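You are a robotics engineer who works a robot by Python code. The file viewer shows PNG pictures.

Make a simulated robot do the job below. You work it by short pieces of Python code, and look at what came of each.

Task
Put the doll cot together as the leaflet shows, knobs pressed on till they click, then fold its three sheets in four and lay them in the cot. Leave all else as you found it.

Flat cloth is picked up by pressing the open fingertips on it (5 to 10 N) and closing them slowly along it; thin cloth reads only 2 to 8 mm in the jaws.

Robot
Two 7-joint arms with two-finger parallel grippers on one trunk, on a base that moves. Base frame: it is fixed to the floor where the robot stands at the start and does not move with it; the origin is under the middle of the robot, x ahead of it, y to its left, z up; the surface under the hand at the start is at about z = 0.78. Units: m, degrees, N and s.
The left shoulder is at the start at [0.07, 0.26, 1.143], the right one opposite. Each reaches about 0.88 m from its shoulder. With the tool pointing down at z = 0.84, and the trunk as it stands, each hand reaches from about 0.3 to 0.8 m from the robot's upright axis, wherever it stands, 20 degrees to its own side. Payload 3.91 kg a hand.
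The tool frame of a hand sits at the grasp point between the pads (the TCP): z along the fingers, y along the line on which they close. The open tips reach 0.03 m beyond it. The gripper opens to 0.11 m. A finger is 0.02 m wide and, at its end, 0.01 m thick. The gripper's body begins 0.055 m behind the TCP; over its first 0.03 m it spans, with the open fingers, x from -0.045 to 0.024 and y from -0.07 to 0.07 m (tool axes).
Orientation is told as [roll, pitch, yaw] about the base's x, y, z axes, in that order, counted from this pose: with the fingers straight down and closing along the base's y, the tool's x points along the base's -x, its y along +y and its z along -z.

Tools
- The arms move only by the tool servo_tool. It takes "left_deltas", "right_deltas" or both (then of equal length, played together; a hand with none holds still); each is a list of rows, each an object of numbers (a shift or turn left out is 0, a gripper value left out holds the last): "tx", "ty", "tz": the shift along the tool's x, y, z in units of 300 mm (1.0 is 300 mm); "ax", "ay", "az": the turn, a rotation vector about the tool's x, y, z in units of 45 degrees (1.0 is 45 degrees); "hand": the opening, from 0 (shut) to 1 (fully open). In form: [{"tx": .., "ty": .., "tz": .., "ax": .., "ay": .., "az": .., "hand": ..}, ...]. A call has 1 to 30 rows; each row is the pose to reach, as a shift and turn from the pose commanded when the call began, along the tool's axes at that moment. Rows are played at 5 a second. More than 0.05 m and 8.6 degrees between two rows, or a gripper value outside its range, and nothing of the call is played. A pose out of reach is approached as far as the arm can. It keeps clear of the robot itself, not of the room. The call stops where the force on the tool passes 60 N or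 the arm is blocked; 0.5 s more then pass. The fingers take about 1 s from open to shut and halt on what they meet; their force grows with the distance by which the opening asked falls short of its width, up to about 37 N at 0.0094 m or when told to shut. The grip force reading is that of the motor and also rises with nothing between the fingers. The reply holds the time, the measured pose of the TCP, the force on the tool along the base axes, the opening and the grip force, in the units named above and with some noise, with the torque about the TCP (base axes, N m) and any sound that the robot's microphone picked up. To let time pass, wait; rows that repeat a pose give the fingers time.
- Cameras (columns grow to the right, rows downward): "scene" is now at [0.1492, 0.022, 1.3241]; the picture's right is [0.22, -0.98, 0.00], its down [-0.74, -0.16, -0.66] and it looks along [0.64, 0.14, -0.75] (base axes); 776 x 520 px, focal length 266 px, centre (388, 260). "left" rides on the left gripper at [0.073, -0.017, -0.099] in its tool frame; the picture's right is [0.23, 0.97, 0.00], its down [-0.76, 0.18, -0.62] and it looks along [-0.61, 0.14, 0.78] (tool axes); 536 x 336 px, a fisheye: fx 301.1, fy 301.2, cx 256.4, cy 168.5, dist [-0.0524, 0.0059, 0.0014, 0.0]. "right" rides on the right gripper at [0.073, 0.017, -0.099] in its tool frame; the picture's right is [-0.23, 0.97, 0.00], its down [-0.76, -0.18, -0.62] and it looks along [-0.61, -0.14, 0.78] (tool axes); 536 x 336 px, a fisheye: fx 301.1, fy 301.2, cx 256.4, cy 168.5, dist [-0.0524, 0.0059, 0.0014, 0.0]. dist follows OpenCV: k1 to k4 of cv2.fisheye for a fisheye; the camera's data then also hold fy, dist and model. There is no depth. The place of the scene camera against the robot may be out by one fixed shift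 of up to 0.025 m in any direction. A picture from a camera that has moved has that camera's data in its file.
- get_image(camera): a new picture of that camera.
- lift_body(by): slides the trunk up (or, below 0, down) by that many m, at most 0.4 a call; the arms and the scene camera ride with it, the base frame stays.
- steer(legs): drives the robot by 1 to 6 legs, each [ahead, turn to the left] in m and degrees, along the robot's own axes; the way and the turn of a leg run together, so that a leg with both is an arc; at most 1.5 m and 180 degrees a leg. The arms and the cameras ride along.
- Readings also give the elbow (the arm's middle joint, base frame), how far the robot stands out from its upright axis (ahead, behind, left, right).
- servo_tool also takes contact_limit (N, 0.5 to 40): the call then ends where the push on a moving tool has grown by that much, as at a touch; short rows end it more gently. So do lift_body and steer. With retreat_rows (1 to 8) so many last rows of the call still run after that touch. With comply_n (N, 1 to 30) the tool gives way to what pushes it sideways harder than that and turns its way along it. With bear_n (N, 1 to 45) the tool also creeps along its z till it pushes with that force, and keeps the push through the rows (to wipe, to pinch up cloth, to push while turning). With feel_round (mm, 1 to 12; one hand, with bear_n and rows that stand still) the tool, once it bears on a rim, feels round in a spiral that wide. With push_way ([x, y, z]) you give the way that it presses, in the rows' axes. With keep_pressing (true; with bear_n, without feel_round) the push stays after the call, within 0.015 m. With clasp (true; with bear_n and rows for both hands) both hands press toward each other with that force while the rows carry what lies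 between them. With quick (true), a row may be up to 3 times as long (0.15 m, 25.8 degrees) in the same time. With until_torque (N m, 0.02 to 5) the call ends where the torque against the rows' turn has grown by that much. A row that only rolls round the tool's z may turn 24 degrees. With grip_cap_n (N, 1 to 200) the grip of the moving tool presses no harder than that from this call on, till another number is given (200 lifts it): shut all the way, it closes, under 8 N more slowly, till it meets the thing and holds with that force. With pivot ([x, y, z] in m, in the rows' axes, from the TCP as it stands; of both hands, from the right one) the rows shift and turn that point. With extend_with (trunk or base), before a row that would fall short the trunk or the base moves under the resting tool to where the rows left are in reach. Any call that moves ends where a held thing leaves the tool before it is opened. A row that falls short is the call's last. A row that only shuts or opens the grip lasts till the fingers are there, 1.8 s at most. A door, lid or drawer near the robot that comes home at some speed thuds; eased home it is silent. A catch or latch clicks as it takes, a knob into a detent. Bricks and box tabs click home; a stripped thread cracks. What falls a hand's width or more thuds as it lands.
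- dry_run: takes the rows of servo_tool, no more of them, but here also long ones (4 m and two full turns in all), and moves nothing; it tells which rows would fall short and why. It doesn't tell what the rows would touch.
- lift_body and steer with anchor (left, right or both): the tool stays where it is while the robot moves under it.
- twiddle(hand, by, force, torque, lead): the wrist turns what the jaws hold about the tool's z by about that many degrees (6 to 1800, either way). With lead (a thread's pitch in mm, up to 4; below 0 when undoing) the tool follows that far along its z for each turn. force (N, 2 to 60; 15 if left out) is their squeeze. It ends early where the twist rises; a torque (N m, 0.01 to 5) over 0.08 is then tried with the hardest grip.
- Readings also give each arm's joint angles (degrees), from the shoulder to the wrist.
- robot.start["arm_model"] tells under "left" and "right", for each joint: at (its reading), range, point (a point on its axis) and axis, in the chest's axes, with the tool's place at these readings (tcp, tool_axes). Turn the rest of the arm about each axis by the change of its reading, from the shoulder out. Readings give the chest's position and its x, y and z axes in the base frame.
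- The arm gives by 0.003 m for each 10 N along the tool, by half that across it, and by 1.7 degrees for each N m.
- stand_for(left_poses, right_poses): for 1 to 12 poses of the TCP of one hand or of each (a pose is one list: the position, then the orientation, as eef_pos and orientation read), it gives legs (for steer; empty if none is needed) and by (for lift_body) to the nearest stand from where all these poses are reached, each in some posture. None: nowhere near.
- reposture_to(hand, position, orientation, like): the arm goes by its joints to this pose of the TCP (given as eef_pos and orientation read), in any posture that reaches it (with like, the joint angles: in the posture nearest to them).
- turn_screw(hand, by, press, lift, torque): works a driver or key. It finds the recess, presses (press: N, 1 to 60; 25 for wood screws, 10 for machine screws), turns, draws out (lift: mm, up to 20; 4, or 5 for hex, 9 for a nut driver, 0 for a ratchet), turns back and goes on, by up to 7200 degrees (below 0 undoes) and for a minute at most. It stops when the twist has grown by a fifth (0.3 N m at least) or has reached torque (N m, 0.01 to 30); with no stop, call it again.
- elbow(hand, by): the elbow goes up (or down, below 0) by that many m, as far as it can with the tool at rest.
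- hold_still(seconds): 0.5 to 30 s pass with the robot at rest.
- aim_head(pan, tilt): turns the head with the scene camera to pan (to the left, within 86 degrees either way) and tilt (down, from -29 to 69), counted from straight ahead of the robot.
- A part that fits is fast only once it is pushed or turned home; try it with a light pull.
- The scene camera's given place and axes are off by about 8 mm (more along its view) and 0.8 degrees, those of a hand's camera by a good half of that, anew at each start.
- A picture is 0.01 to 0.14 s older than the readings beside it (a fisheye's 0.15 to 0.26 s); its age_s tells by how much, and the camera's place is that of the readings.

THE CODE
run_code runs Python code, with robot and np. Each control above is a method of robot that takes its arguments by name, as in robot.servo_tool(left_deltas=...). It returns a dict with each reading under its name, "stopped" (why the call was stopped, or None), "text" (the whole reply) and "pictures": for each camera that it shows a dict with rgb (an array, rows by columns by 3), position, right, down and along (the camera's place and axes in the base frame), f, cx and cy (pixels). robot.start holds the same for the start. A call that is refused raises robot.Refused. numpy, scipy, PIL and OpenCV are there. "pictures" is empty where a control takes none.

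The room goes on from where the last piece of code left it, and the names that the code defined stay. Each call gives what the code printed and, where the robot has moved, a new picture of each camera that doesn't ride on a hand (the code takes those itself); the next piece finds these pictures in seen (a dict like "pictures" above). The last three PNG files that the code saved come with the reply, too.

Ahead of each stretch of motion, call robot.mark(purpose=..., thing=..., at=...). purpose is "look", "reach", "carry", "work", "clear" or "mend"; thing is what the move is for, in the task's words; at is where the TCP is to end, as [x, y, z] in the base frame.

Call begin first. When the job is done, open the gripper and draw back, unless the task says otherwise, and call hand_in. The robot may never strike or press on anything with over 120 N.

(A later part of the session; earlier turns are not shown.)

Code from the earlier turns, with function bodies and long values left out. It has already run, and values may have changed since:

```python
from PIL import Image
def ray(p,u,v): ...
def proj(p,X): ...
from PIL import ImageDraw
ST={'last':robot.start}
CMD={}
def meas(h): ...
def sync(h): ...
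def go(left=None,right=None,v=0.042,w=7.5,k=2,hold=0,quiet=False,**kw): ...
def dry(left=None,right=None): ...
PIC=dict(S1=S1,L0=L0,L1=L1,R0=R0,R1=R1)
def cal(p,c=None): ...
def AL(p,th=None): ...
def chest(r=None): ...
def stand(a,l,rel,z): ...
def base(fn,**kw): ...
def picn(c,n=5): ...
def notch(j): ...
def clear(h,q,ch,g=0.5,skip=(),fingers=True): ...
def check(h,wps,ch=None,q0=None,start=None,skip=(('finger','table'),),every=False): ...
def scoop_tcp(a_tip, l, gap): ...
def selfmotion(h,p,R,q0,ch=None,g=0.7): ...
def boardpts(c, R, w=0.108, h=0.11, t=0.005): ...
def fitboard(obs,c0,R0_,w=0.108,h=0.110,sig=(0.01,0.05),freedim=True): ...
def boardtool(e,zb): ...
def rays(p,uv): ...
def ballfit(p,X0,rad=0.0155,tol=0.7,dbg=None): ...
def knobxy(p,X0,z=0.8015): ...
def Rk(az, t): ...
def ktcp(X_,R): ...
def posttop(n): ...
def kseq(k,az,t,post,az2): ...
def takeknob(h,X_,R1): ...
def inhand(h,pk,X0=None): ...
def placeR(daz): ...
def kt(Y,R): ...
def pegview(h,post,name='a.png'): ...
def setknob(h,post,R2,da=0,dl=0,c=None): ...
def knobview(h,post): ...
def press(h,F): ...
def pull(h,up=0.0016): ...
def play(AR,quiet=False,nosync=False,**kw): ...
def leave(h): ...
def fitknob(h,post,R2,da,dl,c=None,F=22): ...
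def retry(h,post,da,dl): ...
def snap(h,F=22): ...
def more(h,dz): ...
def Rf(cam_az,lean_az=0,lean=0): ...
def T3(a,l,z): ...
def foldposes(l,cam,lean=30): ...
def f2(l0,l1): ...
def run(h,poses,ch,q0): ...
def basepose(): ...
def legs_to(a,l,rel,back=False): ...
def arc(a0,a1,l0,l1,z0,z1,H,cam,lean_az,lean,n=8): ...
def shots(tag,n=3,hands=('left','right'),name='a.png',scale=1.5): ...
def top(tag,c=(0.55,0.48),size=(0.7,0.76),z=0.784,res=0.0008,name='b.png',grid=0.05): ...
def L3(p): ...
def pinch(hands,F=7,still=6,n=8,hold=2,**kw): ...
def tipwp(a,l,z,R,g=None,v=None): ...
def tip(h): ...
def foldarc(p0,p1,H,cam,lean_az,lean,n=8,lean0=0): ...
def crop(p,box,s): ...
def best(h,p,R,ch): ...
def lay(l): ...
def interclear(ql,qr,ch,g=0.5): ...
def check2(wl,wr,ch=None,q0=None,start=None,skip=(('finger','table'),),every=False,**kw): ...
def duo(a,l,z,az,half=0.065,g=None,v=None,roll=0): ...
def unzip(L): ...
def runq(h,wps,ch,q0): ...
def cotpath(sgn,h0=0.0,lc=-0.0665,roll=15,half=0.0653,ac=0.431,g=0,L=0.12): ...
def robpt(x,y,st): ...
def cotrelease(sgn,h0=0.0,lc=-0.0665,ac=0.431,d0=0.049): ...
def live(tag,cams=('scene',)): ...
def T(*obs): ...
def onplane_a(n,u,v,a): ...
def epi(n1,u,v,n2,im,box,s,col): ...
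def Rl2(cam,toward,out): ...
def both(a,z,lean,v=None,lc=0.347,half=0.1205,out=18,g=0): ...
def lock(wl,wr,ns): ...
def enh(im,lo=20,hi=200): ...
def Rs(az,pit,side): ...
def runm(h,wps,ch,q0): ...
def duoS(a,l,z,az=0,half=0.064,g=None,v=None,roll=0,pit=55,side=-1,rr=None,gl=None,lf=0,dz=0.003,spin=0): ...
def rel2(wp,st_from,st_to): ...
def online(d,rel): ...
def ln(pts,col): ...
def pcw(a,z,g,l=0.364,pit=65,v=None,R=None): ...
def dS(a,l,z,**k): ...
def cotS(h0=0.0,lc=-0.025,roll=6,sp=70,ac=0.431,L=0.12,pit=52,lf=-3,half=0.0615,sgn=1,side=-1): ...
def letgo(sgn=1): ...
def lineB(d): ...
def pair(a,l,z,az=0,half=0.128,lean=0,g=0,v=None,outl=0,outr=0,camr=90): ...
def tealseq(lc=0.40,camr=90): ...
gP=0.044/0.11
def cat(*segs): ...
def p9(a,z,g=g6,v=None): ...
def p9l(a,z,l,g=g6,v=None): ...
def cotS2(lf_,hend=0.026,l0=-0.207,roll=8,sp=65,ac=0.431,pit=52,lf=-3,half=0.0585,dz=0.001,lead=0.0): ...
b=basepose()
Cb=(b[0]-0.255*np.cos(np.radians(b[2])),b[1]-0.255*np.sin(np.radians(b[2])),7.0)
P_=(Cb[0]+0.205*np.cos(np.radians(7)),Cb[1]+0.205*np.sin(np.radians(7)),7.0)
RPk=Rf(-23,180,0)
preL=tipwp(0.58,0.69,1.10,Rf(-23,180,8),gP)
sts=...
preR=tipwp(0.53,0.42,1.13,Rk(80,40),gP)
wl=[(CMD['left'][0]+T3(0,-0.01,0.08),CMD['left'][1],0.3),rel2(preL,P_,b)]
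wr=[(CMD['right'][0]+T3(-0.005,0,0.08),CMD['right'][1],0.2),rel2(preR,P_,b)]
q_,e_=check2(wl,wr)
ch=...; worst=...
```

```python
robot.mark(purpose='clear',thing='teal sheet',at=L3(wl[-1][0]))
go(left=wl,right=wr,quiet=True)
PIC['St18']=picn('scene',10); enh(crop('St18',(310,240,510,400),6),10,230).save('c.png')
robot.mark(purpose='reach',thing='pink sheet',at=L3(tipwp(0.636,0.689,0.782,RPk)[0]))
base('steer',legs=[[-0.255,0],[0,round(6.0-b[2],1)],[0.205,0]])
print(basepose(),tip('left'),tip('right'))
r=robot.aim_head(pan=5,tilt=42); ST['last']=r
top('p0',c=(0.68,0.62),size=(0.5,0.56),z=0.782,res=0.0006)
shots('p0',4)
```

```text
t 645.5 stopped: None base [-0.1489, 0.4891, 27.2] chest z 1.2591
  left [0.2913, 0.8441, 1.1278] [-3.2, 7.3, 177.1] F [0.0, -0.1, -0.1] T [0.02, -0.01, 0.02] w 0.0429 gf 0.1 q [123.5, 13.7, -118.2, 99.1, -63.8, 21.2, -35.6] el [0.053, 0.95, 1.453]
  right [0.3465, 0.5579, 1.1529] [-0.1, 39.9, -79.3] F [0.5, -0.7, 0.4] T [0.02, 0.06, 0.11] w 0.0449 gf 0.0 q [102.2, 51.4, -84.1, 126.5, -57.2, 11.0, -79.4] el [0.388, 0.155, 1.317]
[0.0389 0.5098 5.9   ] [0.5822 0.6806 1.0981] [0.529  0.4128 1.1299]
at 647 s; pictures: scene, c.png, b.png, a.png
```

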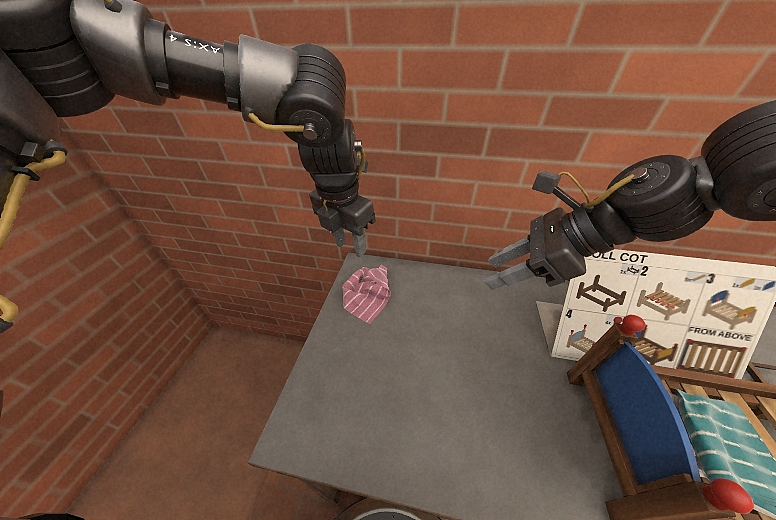

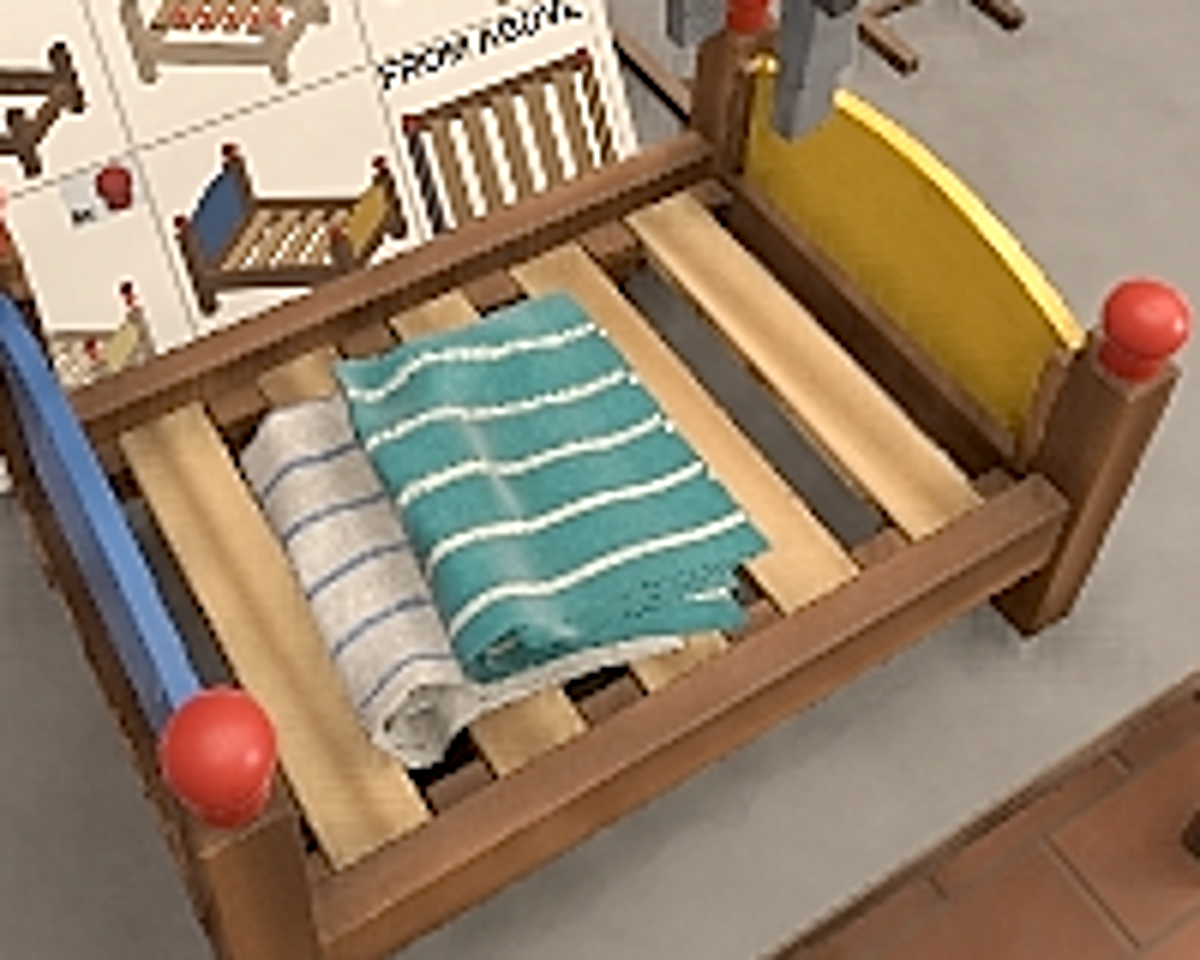

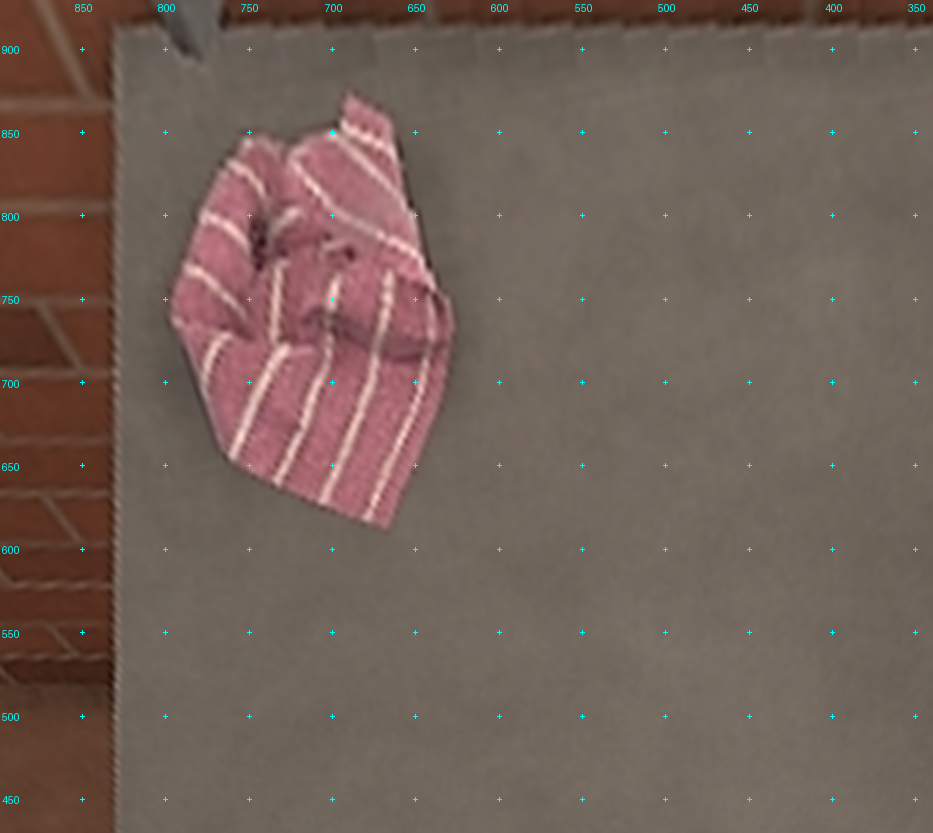

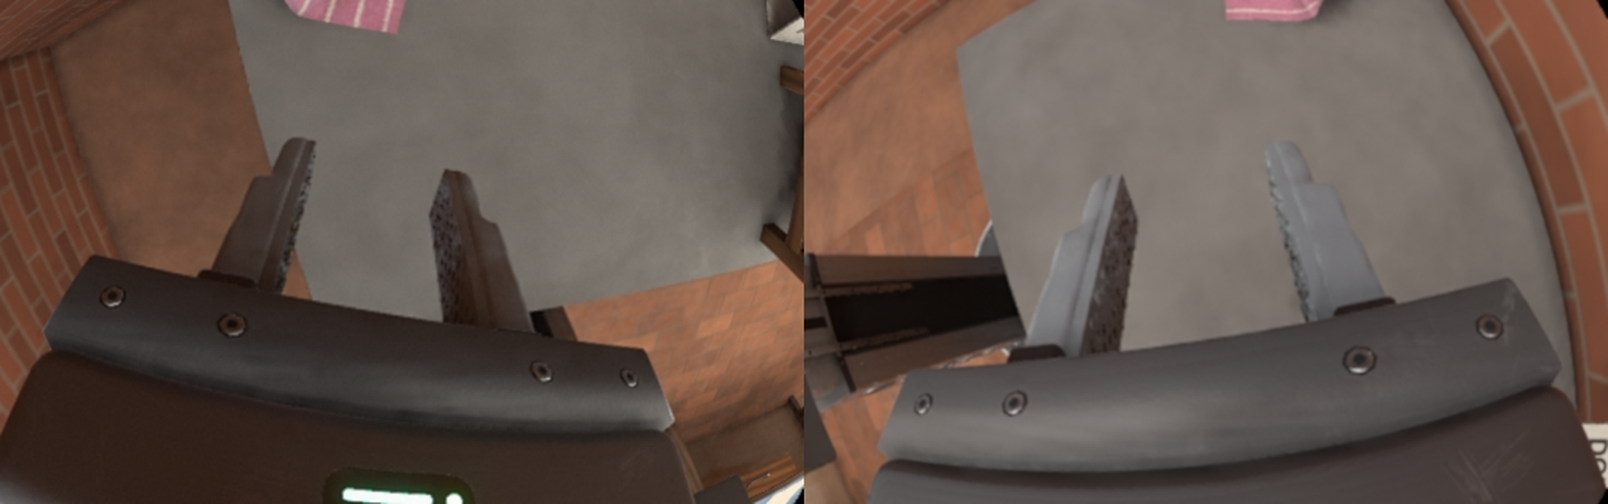

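```python
RPk=Rf(-23.5,180,0)
wl=[tipwp(0.632,0.688,0.85,RPk,gP),tipwp(0.6385,0.6885,0.789,RPk,gP,0.016)]
check('left',wl)
go(left=wl,quiet=True)
print(tip('left'),ST['last']['left_wrist_force'])
shots('p1',3,hands=('left',),scale=2)
```

```text
left min clearance ((0.089, 'house', 'table'), 11) worst ik 0.0 end (0.089, 'house', 'table') [  82.    2. -120.   53.  -60.   11.  -64.]
[0.6368 0.6888 0.7902] [0.1, -0.3, 0.1]
at 649 s; pictures: scene, a.png
```

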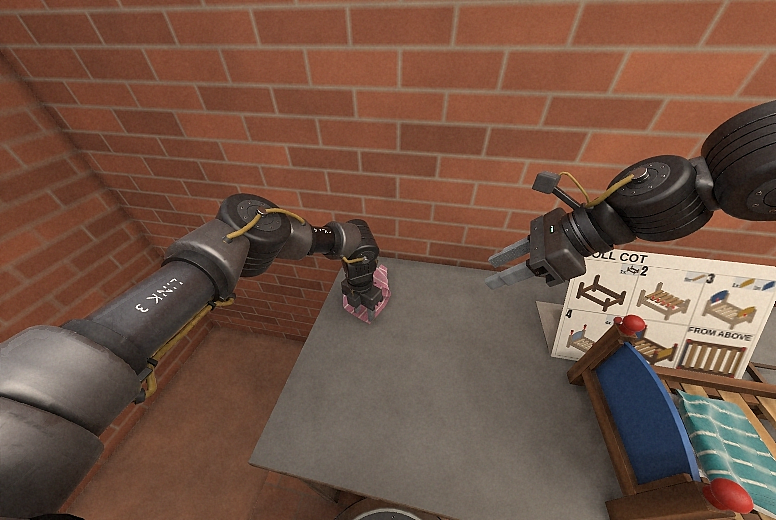

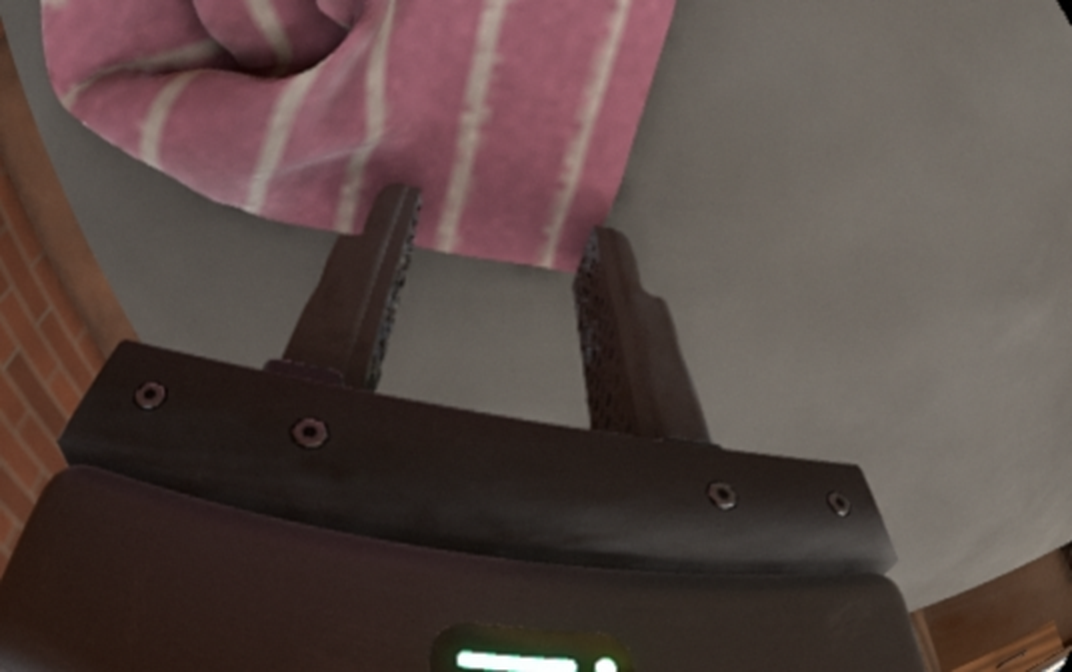

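```python
sync('left')
p,R,g=CMD['left']; p1=p+T3(0.0015,0.001,-0.006)
AR={'left':[(p+(p1-p)*0.5,R,g)]+[(p1,R,g)]*3+[(p1,R,g*(1-(i+1)/8)) for i in range(8)]+[(p1,R,0.)]*2}
play(AR,bear_n=7)
print(tip('left'))
shots('p2',3,hands=('left',),scale=2)
```

```text
t 659.0 stopped: None base [-0.1489, 0.4891, 27.2] chest z 1.2593
  left [0.3449, 0.8739, 0.8117] [0.0, -0.1, 177.9] F [-0.2, -1.3, 6.6] T [-0.02, 0.0, 0.01] w 0.0023 gf 34.7 q [83.7, 0.6, -128.9, 53.4, -53.9, 16.6, -59.0] el [0.139, 0.901, 1.198]
  >> left joints allow a turn about the tool's z of: [120.0, -270.0]
[0.6387 0.6889 0.7817]
at 659 s; pictures: scene, a.png
```

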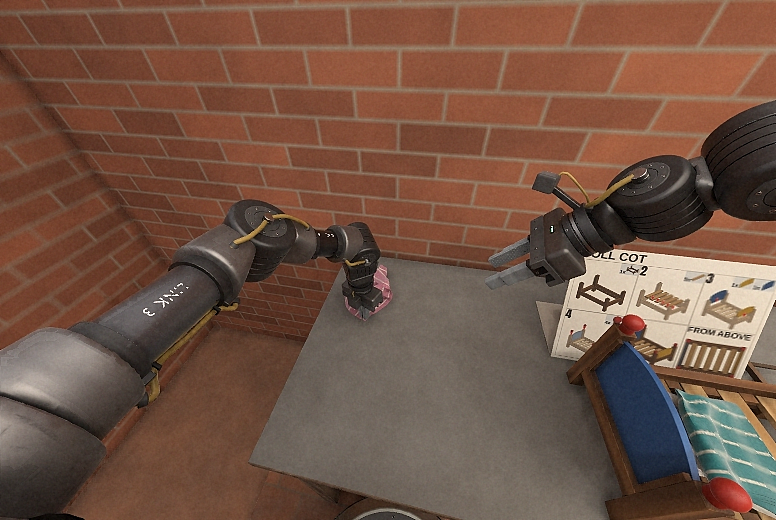

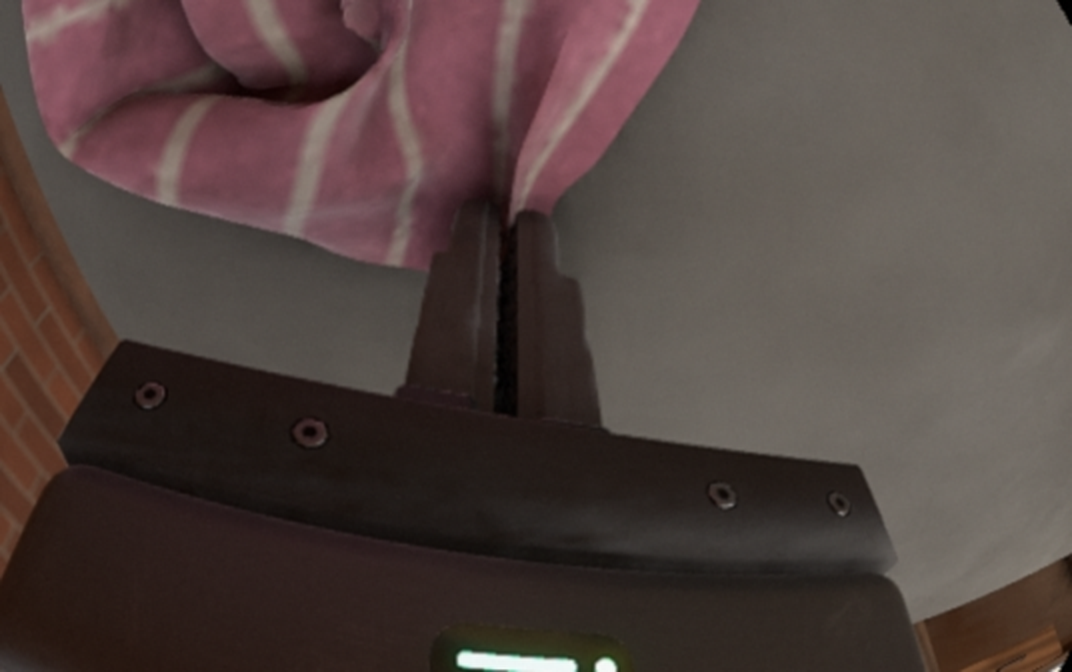

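```python
sync('left'); CMD['left'][2]=0.
wl=[tipwp(0.636,0.688,0.82,RPk,0,0.018),tipwp(0.60,0.675,1.05,Rf(-50,180,6),0,0.032),tipwp(0.57,0.66,1.28,Rf(-85,180,14),0,0.032)]
check('left',wl)
robot.mark(purpose='work',thing='pink sheet',at=L3(wl[-1][0]))
go(left=wl,k=3)
robot.hold_still(seconds=0.5)
print(tip('left'))
shots('p3',3)
PIC['Sp3']=picn('scene',6); enh(crop('Sp3',(290,60,470,330),4),10,220).save('b.png')
```

```text
left min clearance ((0.086, 'house', 'table'), 0) worst ik 0.0 end (0.322, 'house', 'wall') [ 142.   10. -115.   90.  -71.   38. -103.]
t 663.4 stopped: None base [-0.1489, 0.4891, 27.2] chest z 1.2591
  left [0.2819, 0.8192, 1.3058] [-13.9, 1.4, 116.3] F [-0.3, -0.4, -0.7] T [0.05, -0.06, 0.06] w 0.0023 gf 34.5 q [141.9, 10.9, -114.6, 91.4, -70.9, 37.2, -101.5] el [-0.007, 0.897, 1.548]
  >> left joints allow a turn about the tool's z of: [80.0, -270.0]
[0.5675 0.6608 1.2767]
at 669 s; pictures: scene, a.png, b.png
```

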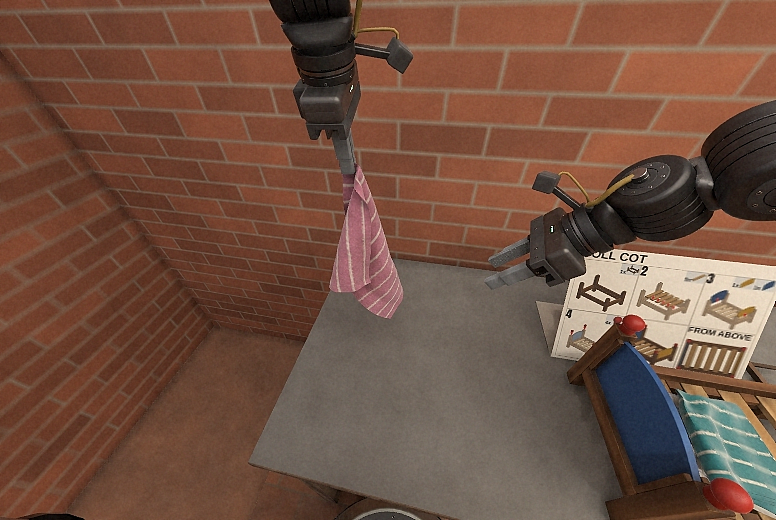

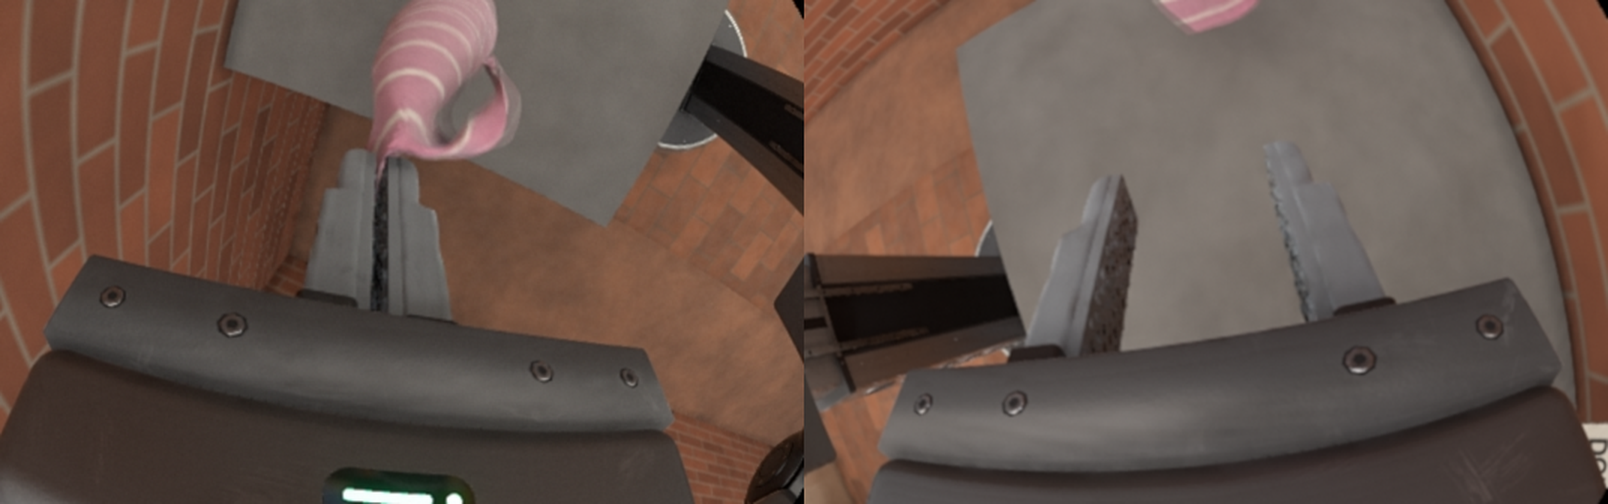

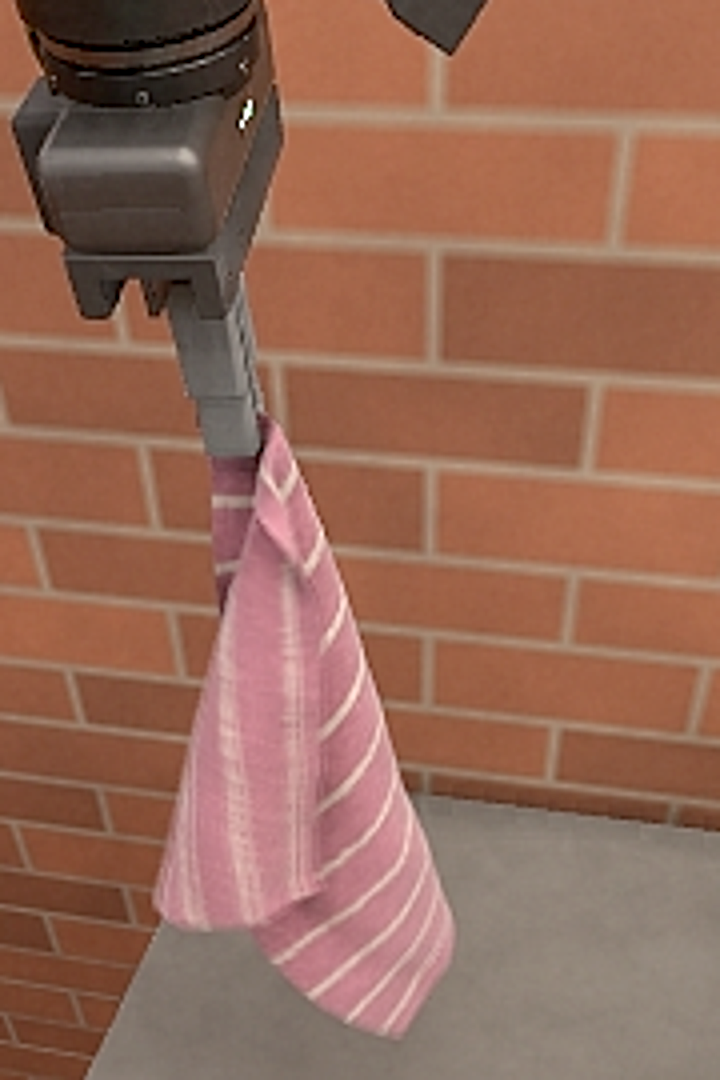

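```python
PIC['Lp3']=picn('left',6); PIC['Sp3']=picn('scene',10)
b1=(320,230,410,325);b2=(270,0,370,120)
i1=enh(crop('Sp3',b1,9),10,220); i2=enh(crop('Lp3',b2,7),10,220)
for (u,v),col in (((369.8,281.6),(0,255,0)),((360,289),(0,255,255)),((350,292),(255,255,0)),((368,250),(255,0,0))):
    ImageDraw.Draw(i1).ellipse([(u-b1[0]+.5)*9-4,(v-b1[1]+.5)*9-4,(u-b1[0]+.5)*9+4,(v-b1[1]+.5)*9+4],outline=col)
    epi('Sp3',u,v,'Lp3',i2,b2,7,col)
im=Image.new('RGB',(i1.width+i2.width,max(i1.height,i2.height)));im.paste(i1,(0,0));im.paste(i2,(i1.width,0));im.save('a.png')
```

```text
at 670 s; pictures: a.png
```

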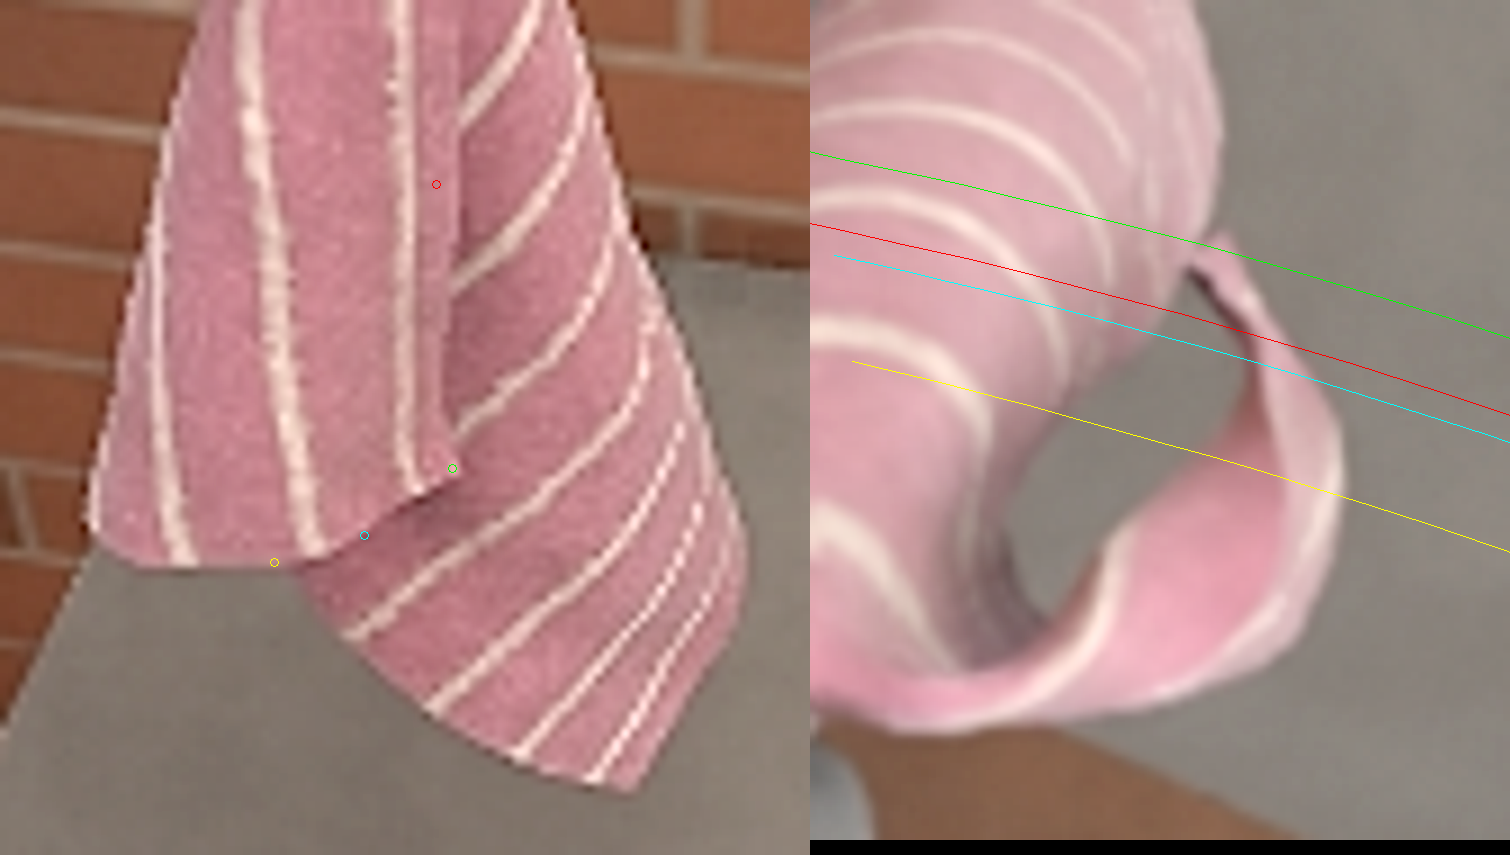

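```python
B=T(('Sp3',370.8,281.7),('Lp3',328.8,33.1))
B2_=T(('Sp3',370.8,281.7),('Lp3',323.6,37.4))
print('first stripe end');T(('Sp3',366,284.5),('Lp3',329,44))
print('2nd stripe end');T(('Sp3',354.5,291.3),('Lp3',332,55))
for u,v in ((366,284.5),(354.5,291.3),(340,292.3),(329.5,288)):
    print([onplane_a('Sp3',u,v,a).round(3) for a in (0.47,0.49,0.51)])
print(AL(cal(PIC['Lp3'])['position']),AL(cal(PIC['Sp3'])['position']))
```

```text
[0.5391 0.6299 1.0484] [0.4, 0.4]
[0.5431 0.6348 1.0439] [3.2, 3.2]
first stripe end
[0.5336 0.6412 1.0437] [1.7, 1.7]
2nd stripe end
[0.5227 0.6596 1.0297] [2.7, 2.7]
[array([0.47 , 0.618, 1.117]), array([0.49 , 0.625, 1.094]), array([0.51 , 0.631, 1.071])]
[array([0.47 , 0.64 , 1.094]), array([0.49 , 0.649, 1.07 ]), array([0.51 , 0.657, 1.045])]
[array([0.47 , 0.669, 1.085]), array([0.49 , 0.679, 1.06 ]), array([0.51 , 0.689, 1.035])]
[array([0.47 , 0.688, 1.093]), array([0.49 , 0.699, 1.068]), array([0.51 , 0.711, 1.044])]
[0.5571 0.5863 1.4122] [0.1761 0.5172 1.4525]
at 670 s; pictures: none, as the robot has not moved
```

```python
def tanline(n,p1,p2,z):
    o,d1=ray(cal(PIC[n]),*p1); _,d2=ray(cal(PIC[n]),*p2); nn=np.cross(d1,d2); nn/=np.linalg.norm(nn)
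    nt=AL(nn); ot=AL(o); h=np.hypot(nt[0],nt[1]); return nt[:2]/h,(nt@ot-nt[2]*z)/h
im=Image.new('RGB',(800,800),(255,255,255));D=ImageDraw.Draw(im)
def P2(a,l): return (400-(l-0.65)*4000,400-(a-0.56)*4000)
def fromcrop(x,y,b_,s,x0=0): return (b_[0]+(x-x0)/s-.5,b_[1]+y/s-.5)
lines=[('Sp3',fromcrop(570,0,b1,9),fromcrop(700,410,b1,9),'red'),('Lp3',fromcrop(1222,130,b2,7,810),fromcrop(1150,340,b2,7,810),'green'),('Lp3',(248.5,55),(262,12),'blue'),('Sp3',fromcrop(195,0,b1,9),fromcrop(92,500,b1,9),'orange')]
for n,p1,p2,c in lines:
    nn,d=tanline(n,p1,p2,1.05); p0=nn*d; t=np.array([-nn[1],nn[0]]); D.line([P2(*(p0-t*2)),P2(*(p0+t*2))],fill=c)
for q in (B,[0.534,0.641],[0.52,0.66],tip('left')):
    x,y=P2(q[0],q[1]);D.ellipse([x-4,y-4,x+4,y+4],fill='black')
for a in np.arange(0.48,0.66,0.02):
    for l in np.arange(0.56,0.76,0.02): x,y=P2(a,l);D.point((x,y),fill='gray');D.text((x,y),f'{a*1000:.0f},{l*1000:.0f}',fill=(170,170,170))
im.save('a.png')
i2=enh(crop('Lp3',(220,0,370,130),6),10,220); i2.save('b.png')
```

```text
at 670 s; pictures: a.png, b.png
```

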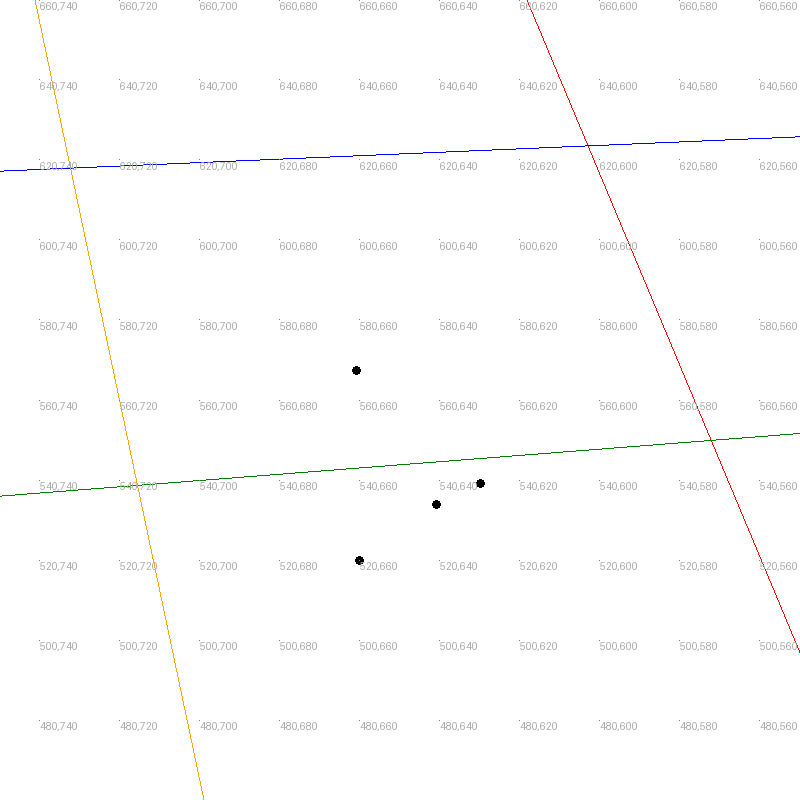

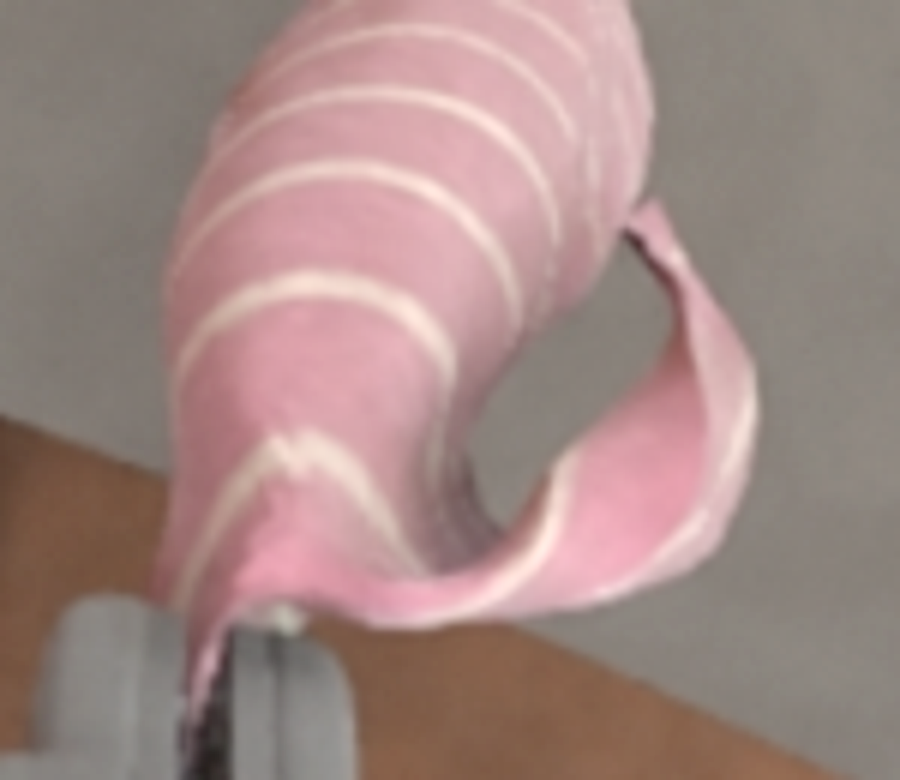

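```python
RG=Rk(88,80); g4=0.040/0.11
wr=[tipwp(0.522,0.585,1.10,RG,g4)]
q_=check('right',wr+[tipwp(0.525,0.645,1.085,RG,g4),tipwp(0.526,0.654,1.066,RG,g4)])
print(interclear(ST['last']['left_joint angles'],q_,chest())); dry(right=wr+[tipwp(0.525,0.645,1.085,RG,g4),tipwp(0.526,0.654,1.066,RG,g4)])
robot.mark(purpose='reach',thing='pink sheet',at=L3(tipwp(0.526,0.654,1.066,RG)[0]))
go(right=wr,quiet=True)
print(tip('right'))
shots('p4',4)
PIC['Sp4']=picn('scene',6); enh(crop('Sp4',(310,200,470,330),6),10,220).save('b.png')
```

```text
right min clearance ((0.045, 'upper', 'blue'), 9) worst ik 0.0 end (0.045, 'upper', 'blue') [  65.   28.  -82.  109.  -14.   -2. -112.]
(0.132, 'finger', 'cam')
10 rows: every row is in reach
[0.5202 0.5848 1.1012]
at 672 s; pictures: scene, a.png, b.png
```

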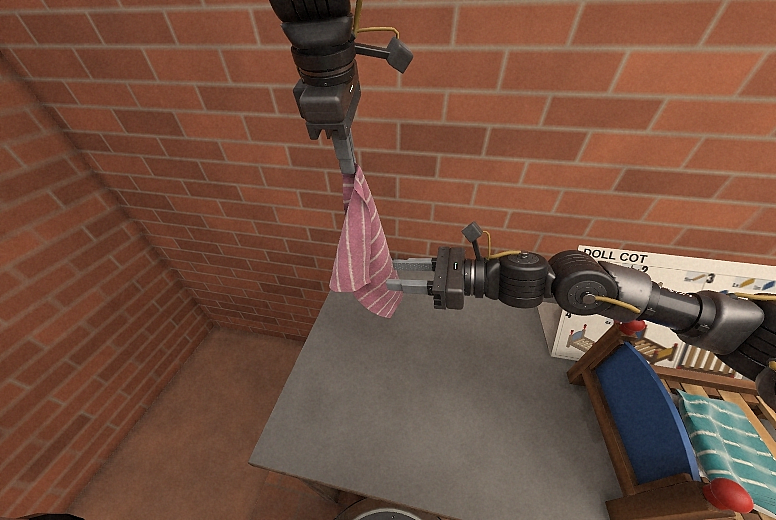

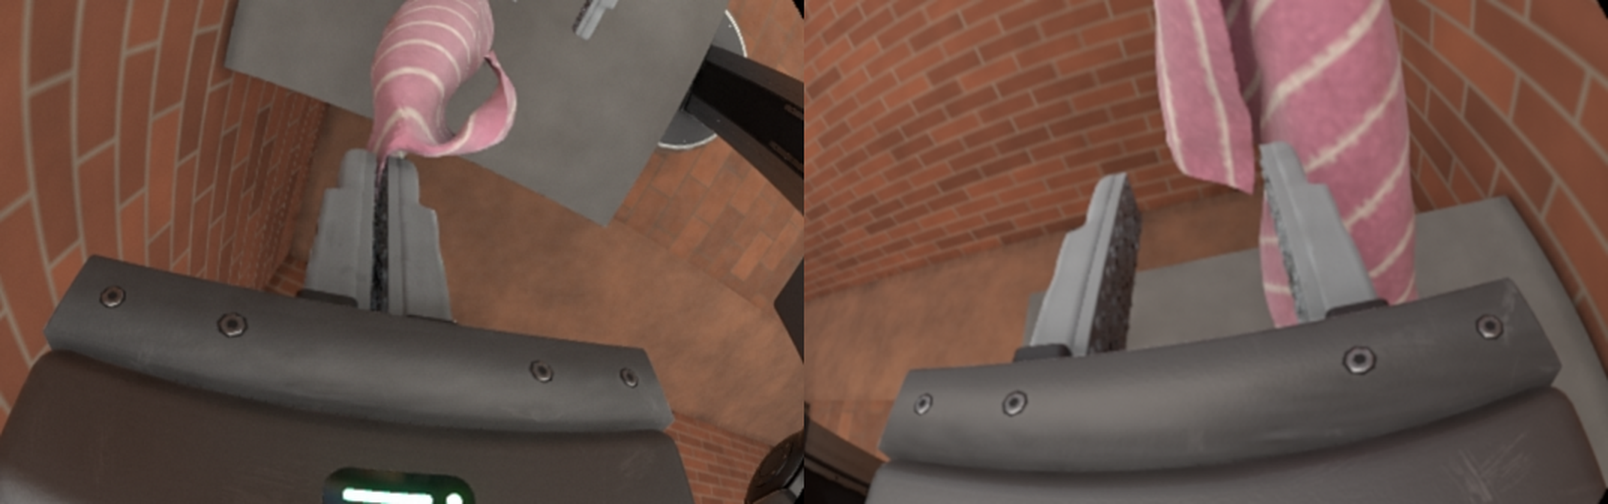

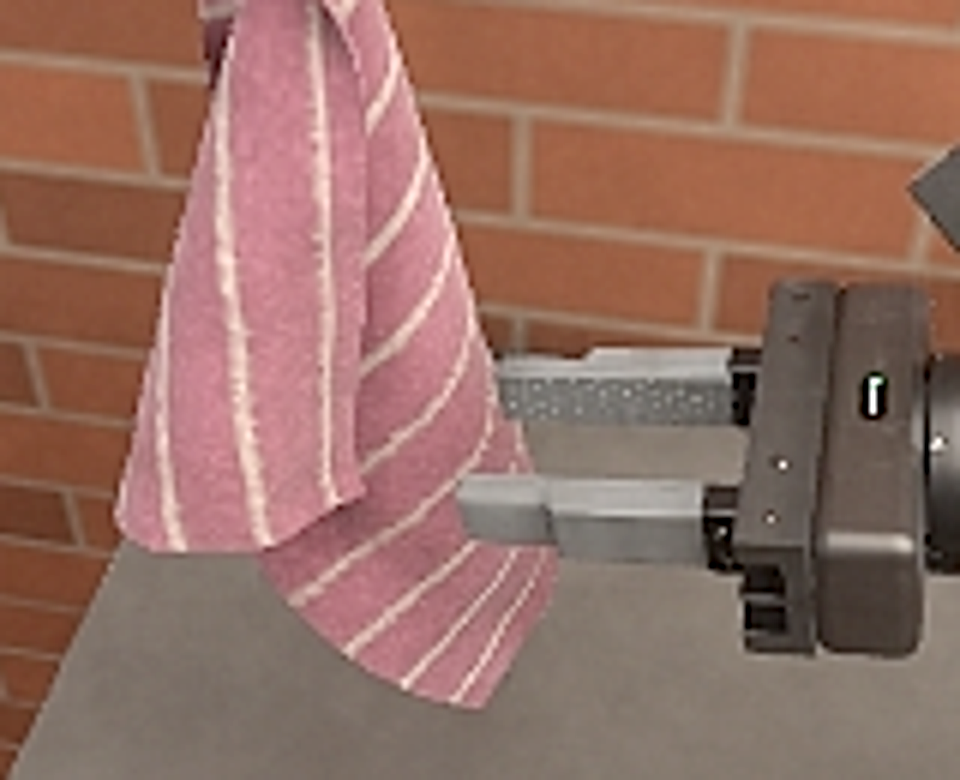

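```python
PIC['Rp4']=picn('right',6);PIC['Lp4']=picn('left',6);PIC['Sp4']=picn('scene',10)
b1=(330,230,430,320);b3=(220,0,420,200)
i1=enh(crop('Sp4',b1,9),10,220); i3=enh(crop('Rp4',b3,4),10,220)
p,R=meas('right');w_=ST['last']['right_width']/2
for sy in(-1,1):
    for sx in(-1,1):
        u,v=proj(cal(PIC['Sp4']),p+R@[sx*0.01,sy*w_,0.03]); ImageDraw.Draw(i1).ellipse([(u-b1[0]+.5)*9-3,(v-b1[1]+.5)*9-3,(u-b1[0]+.5)*9+3,(v-b1[1]+.5)*9+3],outline=(0,255,0))
im=Image.new('RGB',(i1.width+i3.width,max(i1.height,i3.height)));im.paste(i1,(0,0));im.paste(i3,(i1.width,0));im.save('a.png')
T(('Sp4',370.3,282),('Rp4',298.7,127.5),('Lp4',328,35))
T(('Sp4',365.5,284),('Rp4',284,122))
T(('Sp4',353.7,291),('Rp4',250,112))
```

```text
[0.5395 0.6321 1.0488] [1.7, 1.9, 0.4]
[0.5305 0.6399 1.0503] [1.5, 1.5]
[0.5063 0.6577 1.0523] [1.7, 1.7]
at 672 s; pictures: a.png
```

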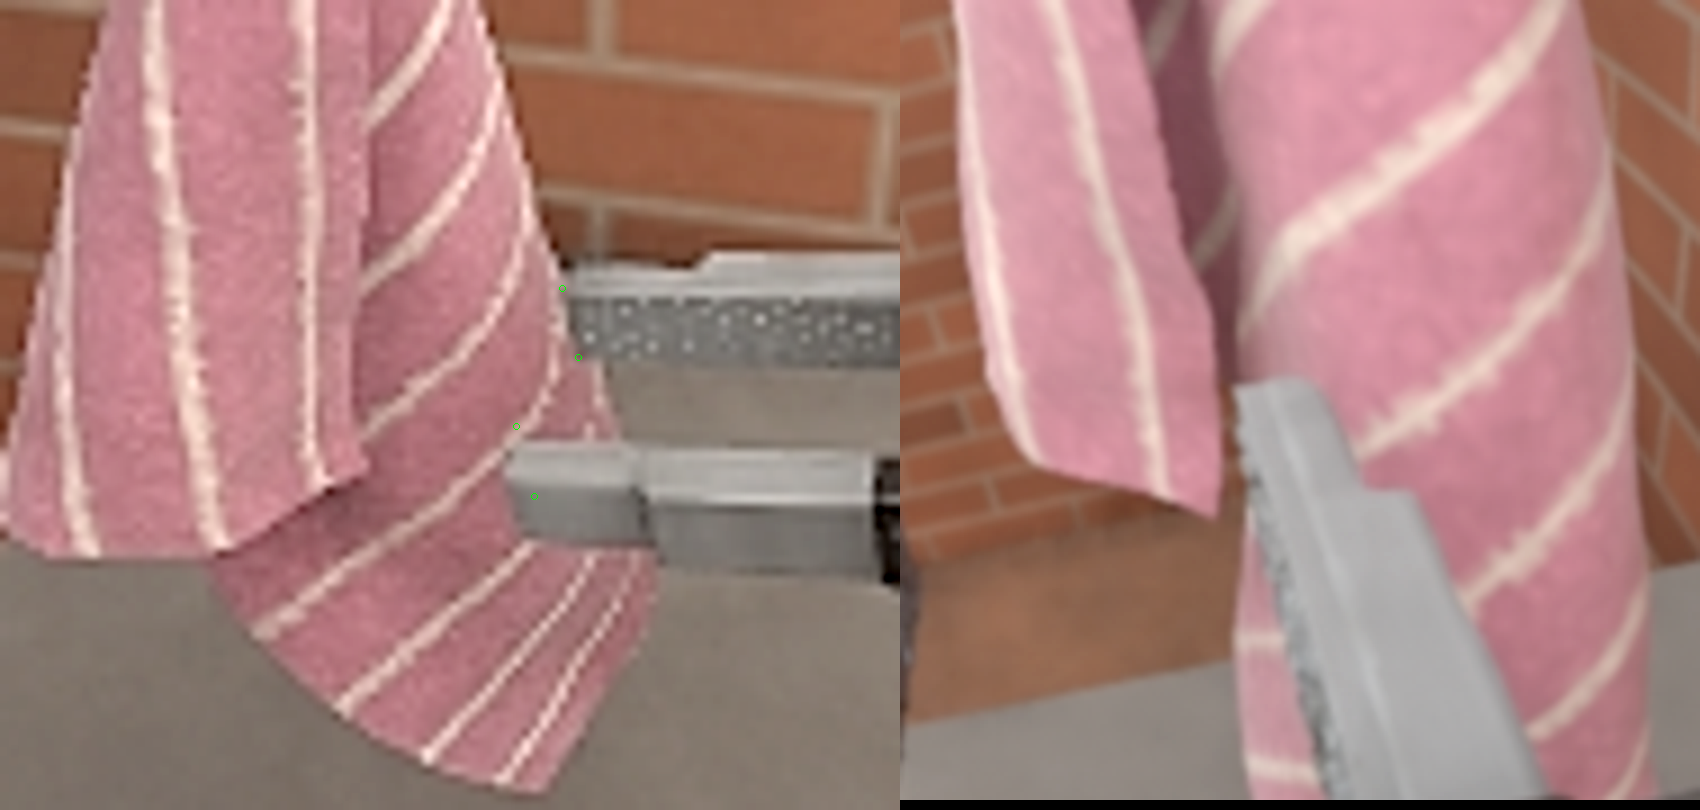

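```python
def on_l(n,u,v,l):
    o,d=ray(cal(PIC[n]),u,v); o2=AL(o); d2=AL(o+d)-o2; return o2+d2*(l-o2[1])/d2[1]
def edge3d(nA,uv,nB,poly):
    o,d=ray(cal(PIC[nA]),*uv); best=None; poly=np.array(poly,float)
    for t in np.linspace(0.08,0.6,1040):
        u,v=proj(cal(PIC[nB]),o+d*t)
        if poly[:,1].min()<=v<=poly[:,1].max():
            e=abs(u-np.interp(v,poly[:,1],poly[:,0]))
            if best is None or e<best[0]: best=(e,AL(o+d*t))
    return best
poly=[fromcrop(x,y,b1,9) for x,y in((368,-200),(366,0),(364,130),(362,270),(350,370),(355,440),(366,466))]
for (x,y),(x2,y2) in zip(((1128,2),(1158,100),(1183,230),(1212,320),(1220,420),(1216,515)),((1218,2),(1212,90),(1238,210),(1238,330),(1240,420),(1245,515))):
    e=edge3d('Rp4',fromcrop(x,y,b3,4,900),'Sp4',poly); print(round(e[0],1),e[1].round(4),'lobe',on_l('Rp4',*fromcrop(x2,y2,b3,4,900),e[1][1]).round(4))
print(AL(cal(PIC['Rp4'])['position']))
enh(crop('Sp4',(320,150,410,300),7),10,220).save('a.png')
```

```text
0.1 [0.542  0.6272 1.1474] lobe [0.5537 0.6272 1.1451]
0.1 [0.5433 0.6289 1.1314] lobe [0.551  0.6289 1.1314]
0.1 [0.5433 0.6301 1.1091] lobe [0.5519 0.6301 1.1107]
0.0 [0.5455 0.6332 1.0902] lobe [0.5494 0.6332 1.0873]
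0.0 [0.5442 0.6352 1.0684] lobe [0.5476 0.6352 1.0676]
0.1 [0.5406 0.6327 1.0494] lobe [0.5458 0.6327 1.048 ]
[0.5299 0.4715 1.1946]
at 672 s; pictures: a.png
```

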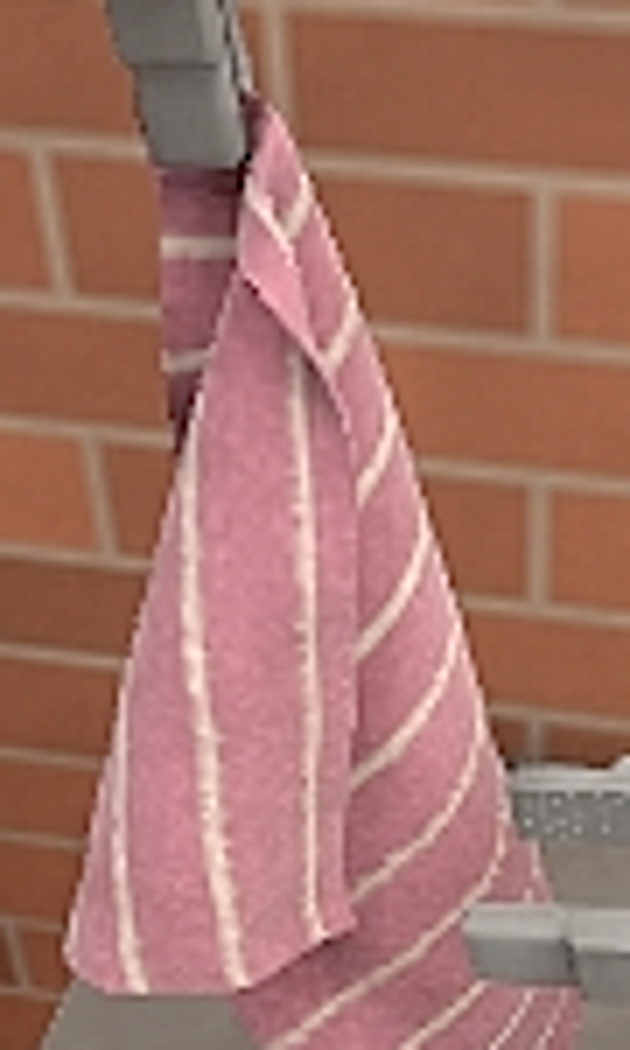

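```python
sync('right'); g5=0.036/0.11
wr=[tipwp(0.527,0.595,1.145,RG,g5,0.02),tipwp(0.528,0.616,1.155,RG,g5,0.012)]
q_=check('right',wr); print(interclear(ST['last']['left_joint angles'],q_,chest()))
go(right=wr,quiet=True)
print(tip('right'),ST['last']['right_width'])
shots('p5',4)
PIC['Sp5']=picn('scene',6); enh(crop('Sp5',(310,170,470,310),6),10,220).save('b.png')
```

```text
right min clearance ((0.089, 'upper', 'blue'), 0) worst ik 0.0 end (0.093, 'upper', 'FL') [  74.   35.  -77.  117.  -19.   -1. -100.]
(0.117, 'finger', 'finger')
[0.5283 0.6164 1.1549] 0.0359
at 673 s; pictures: scene, a.png, b.png
```

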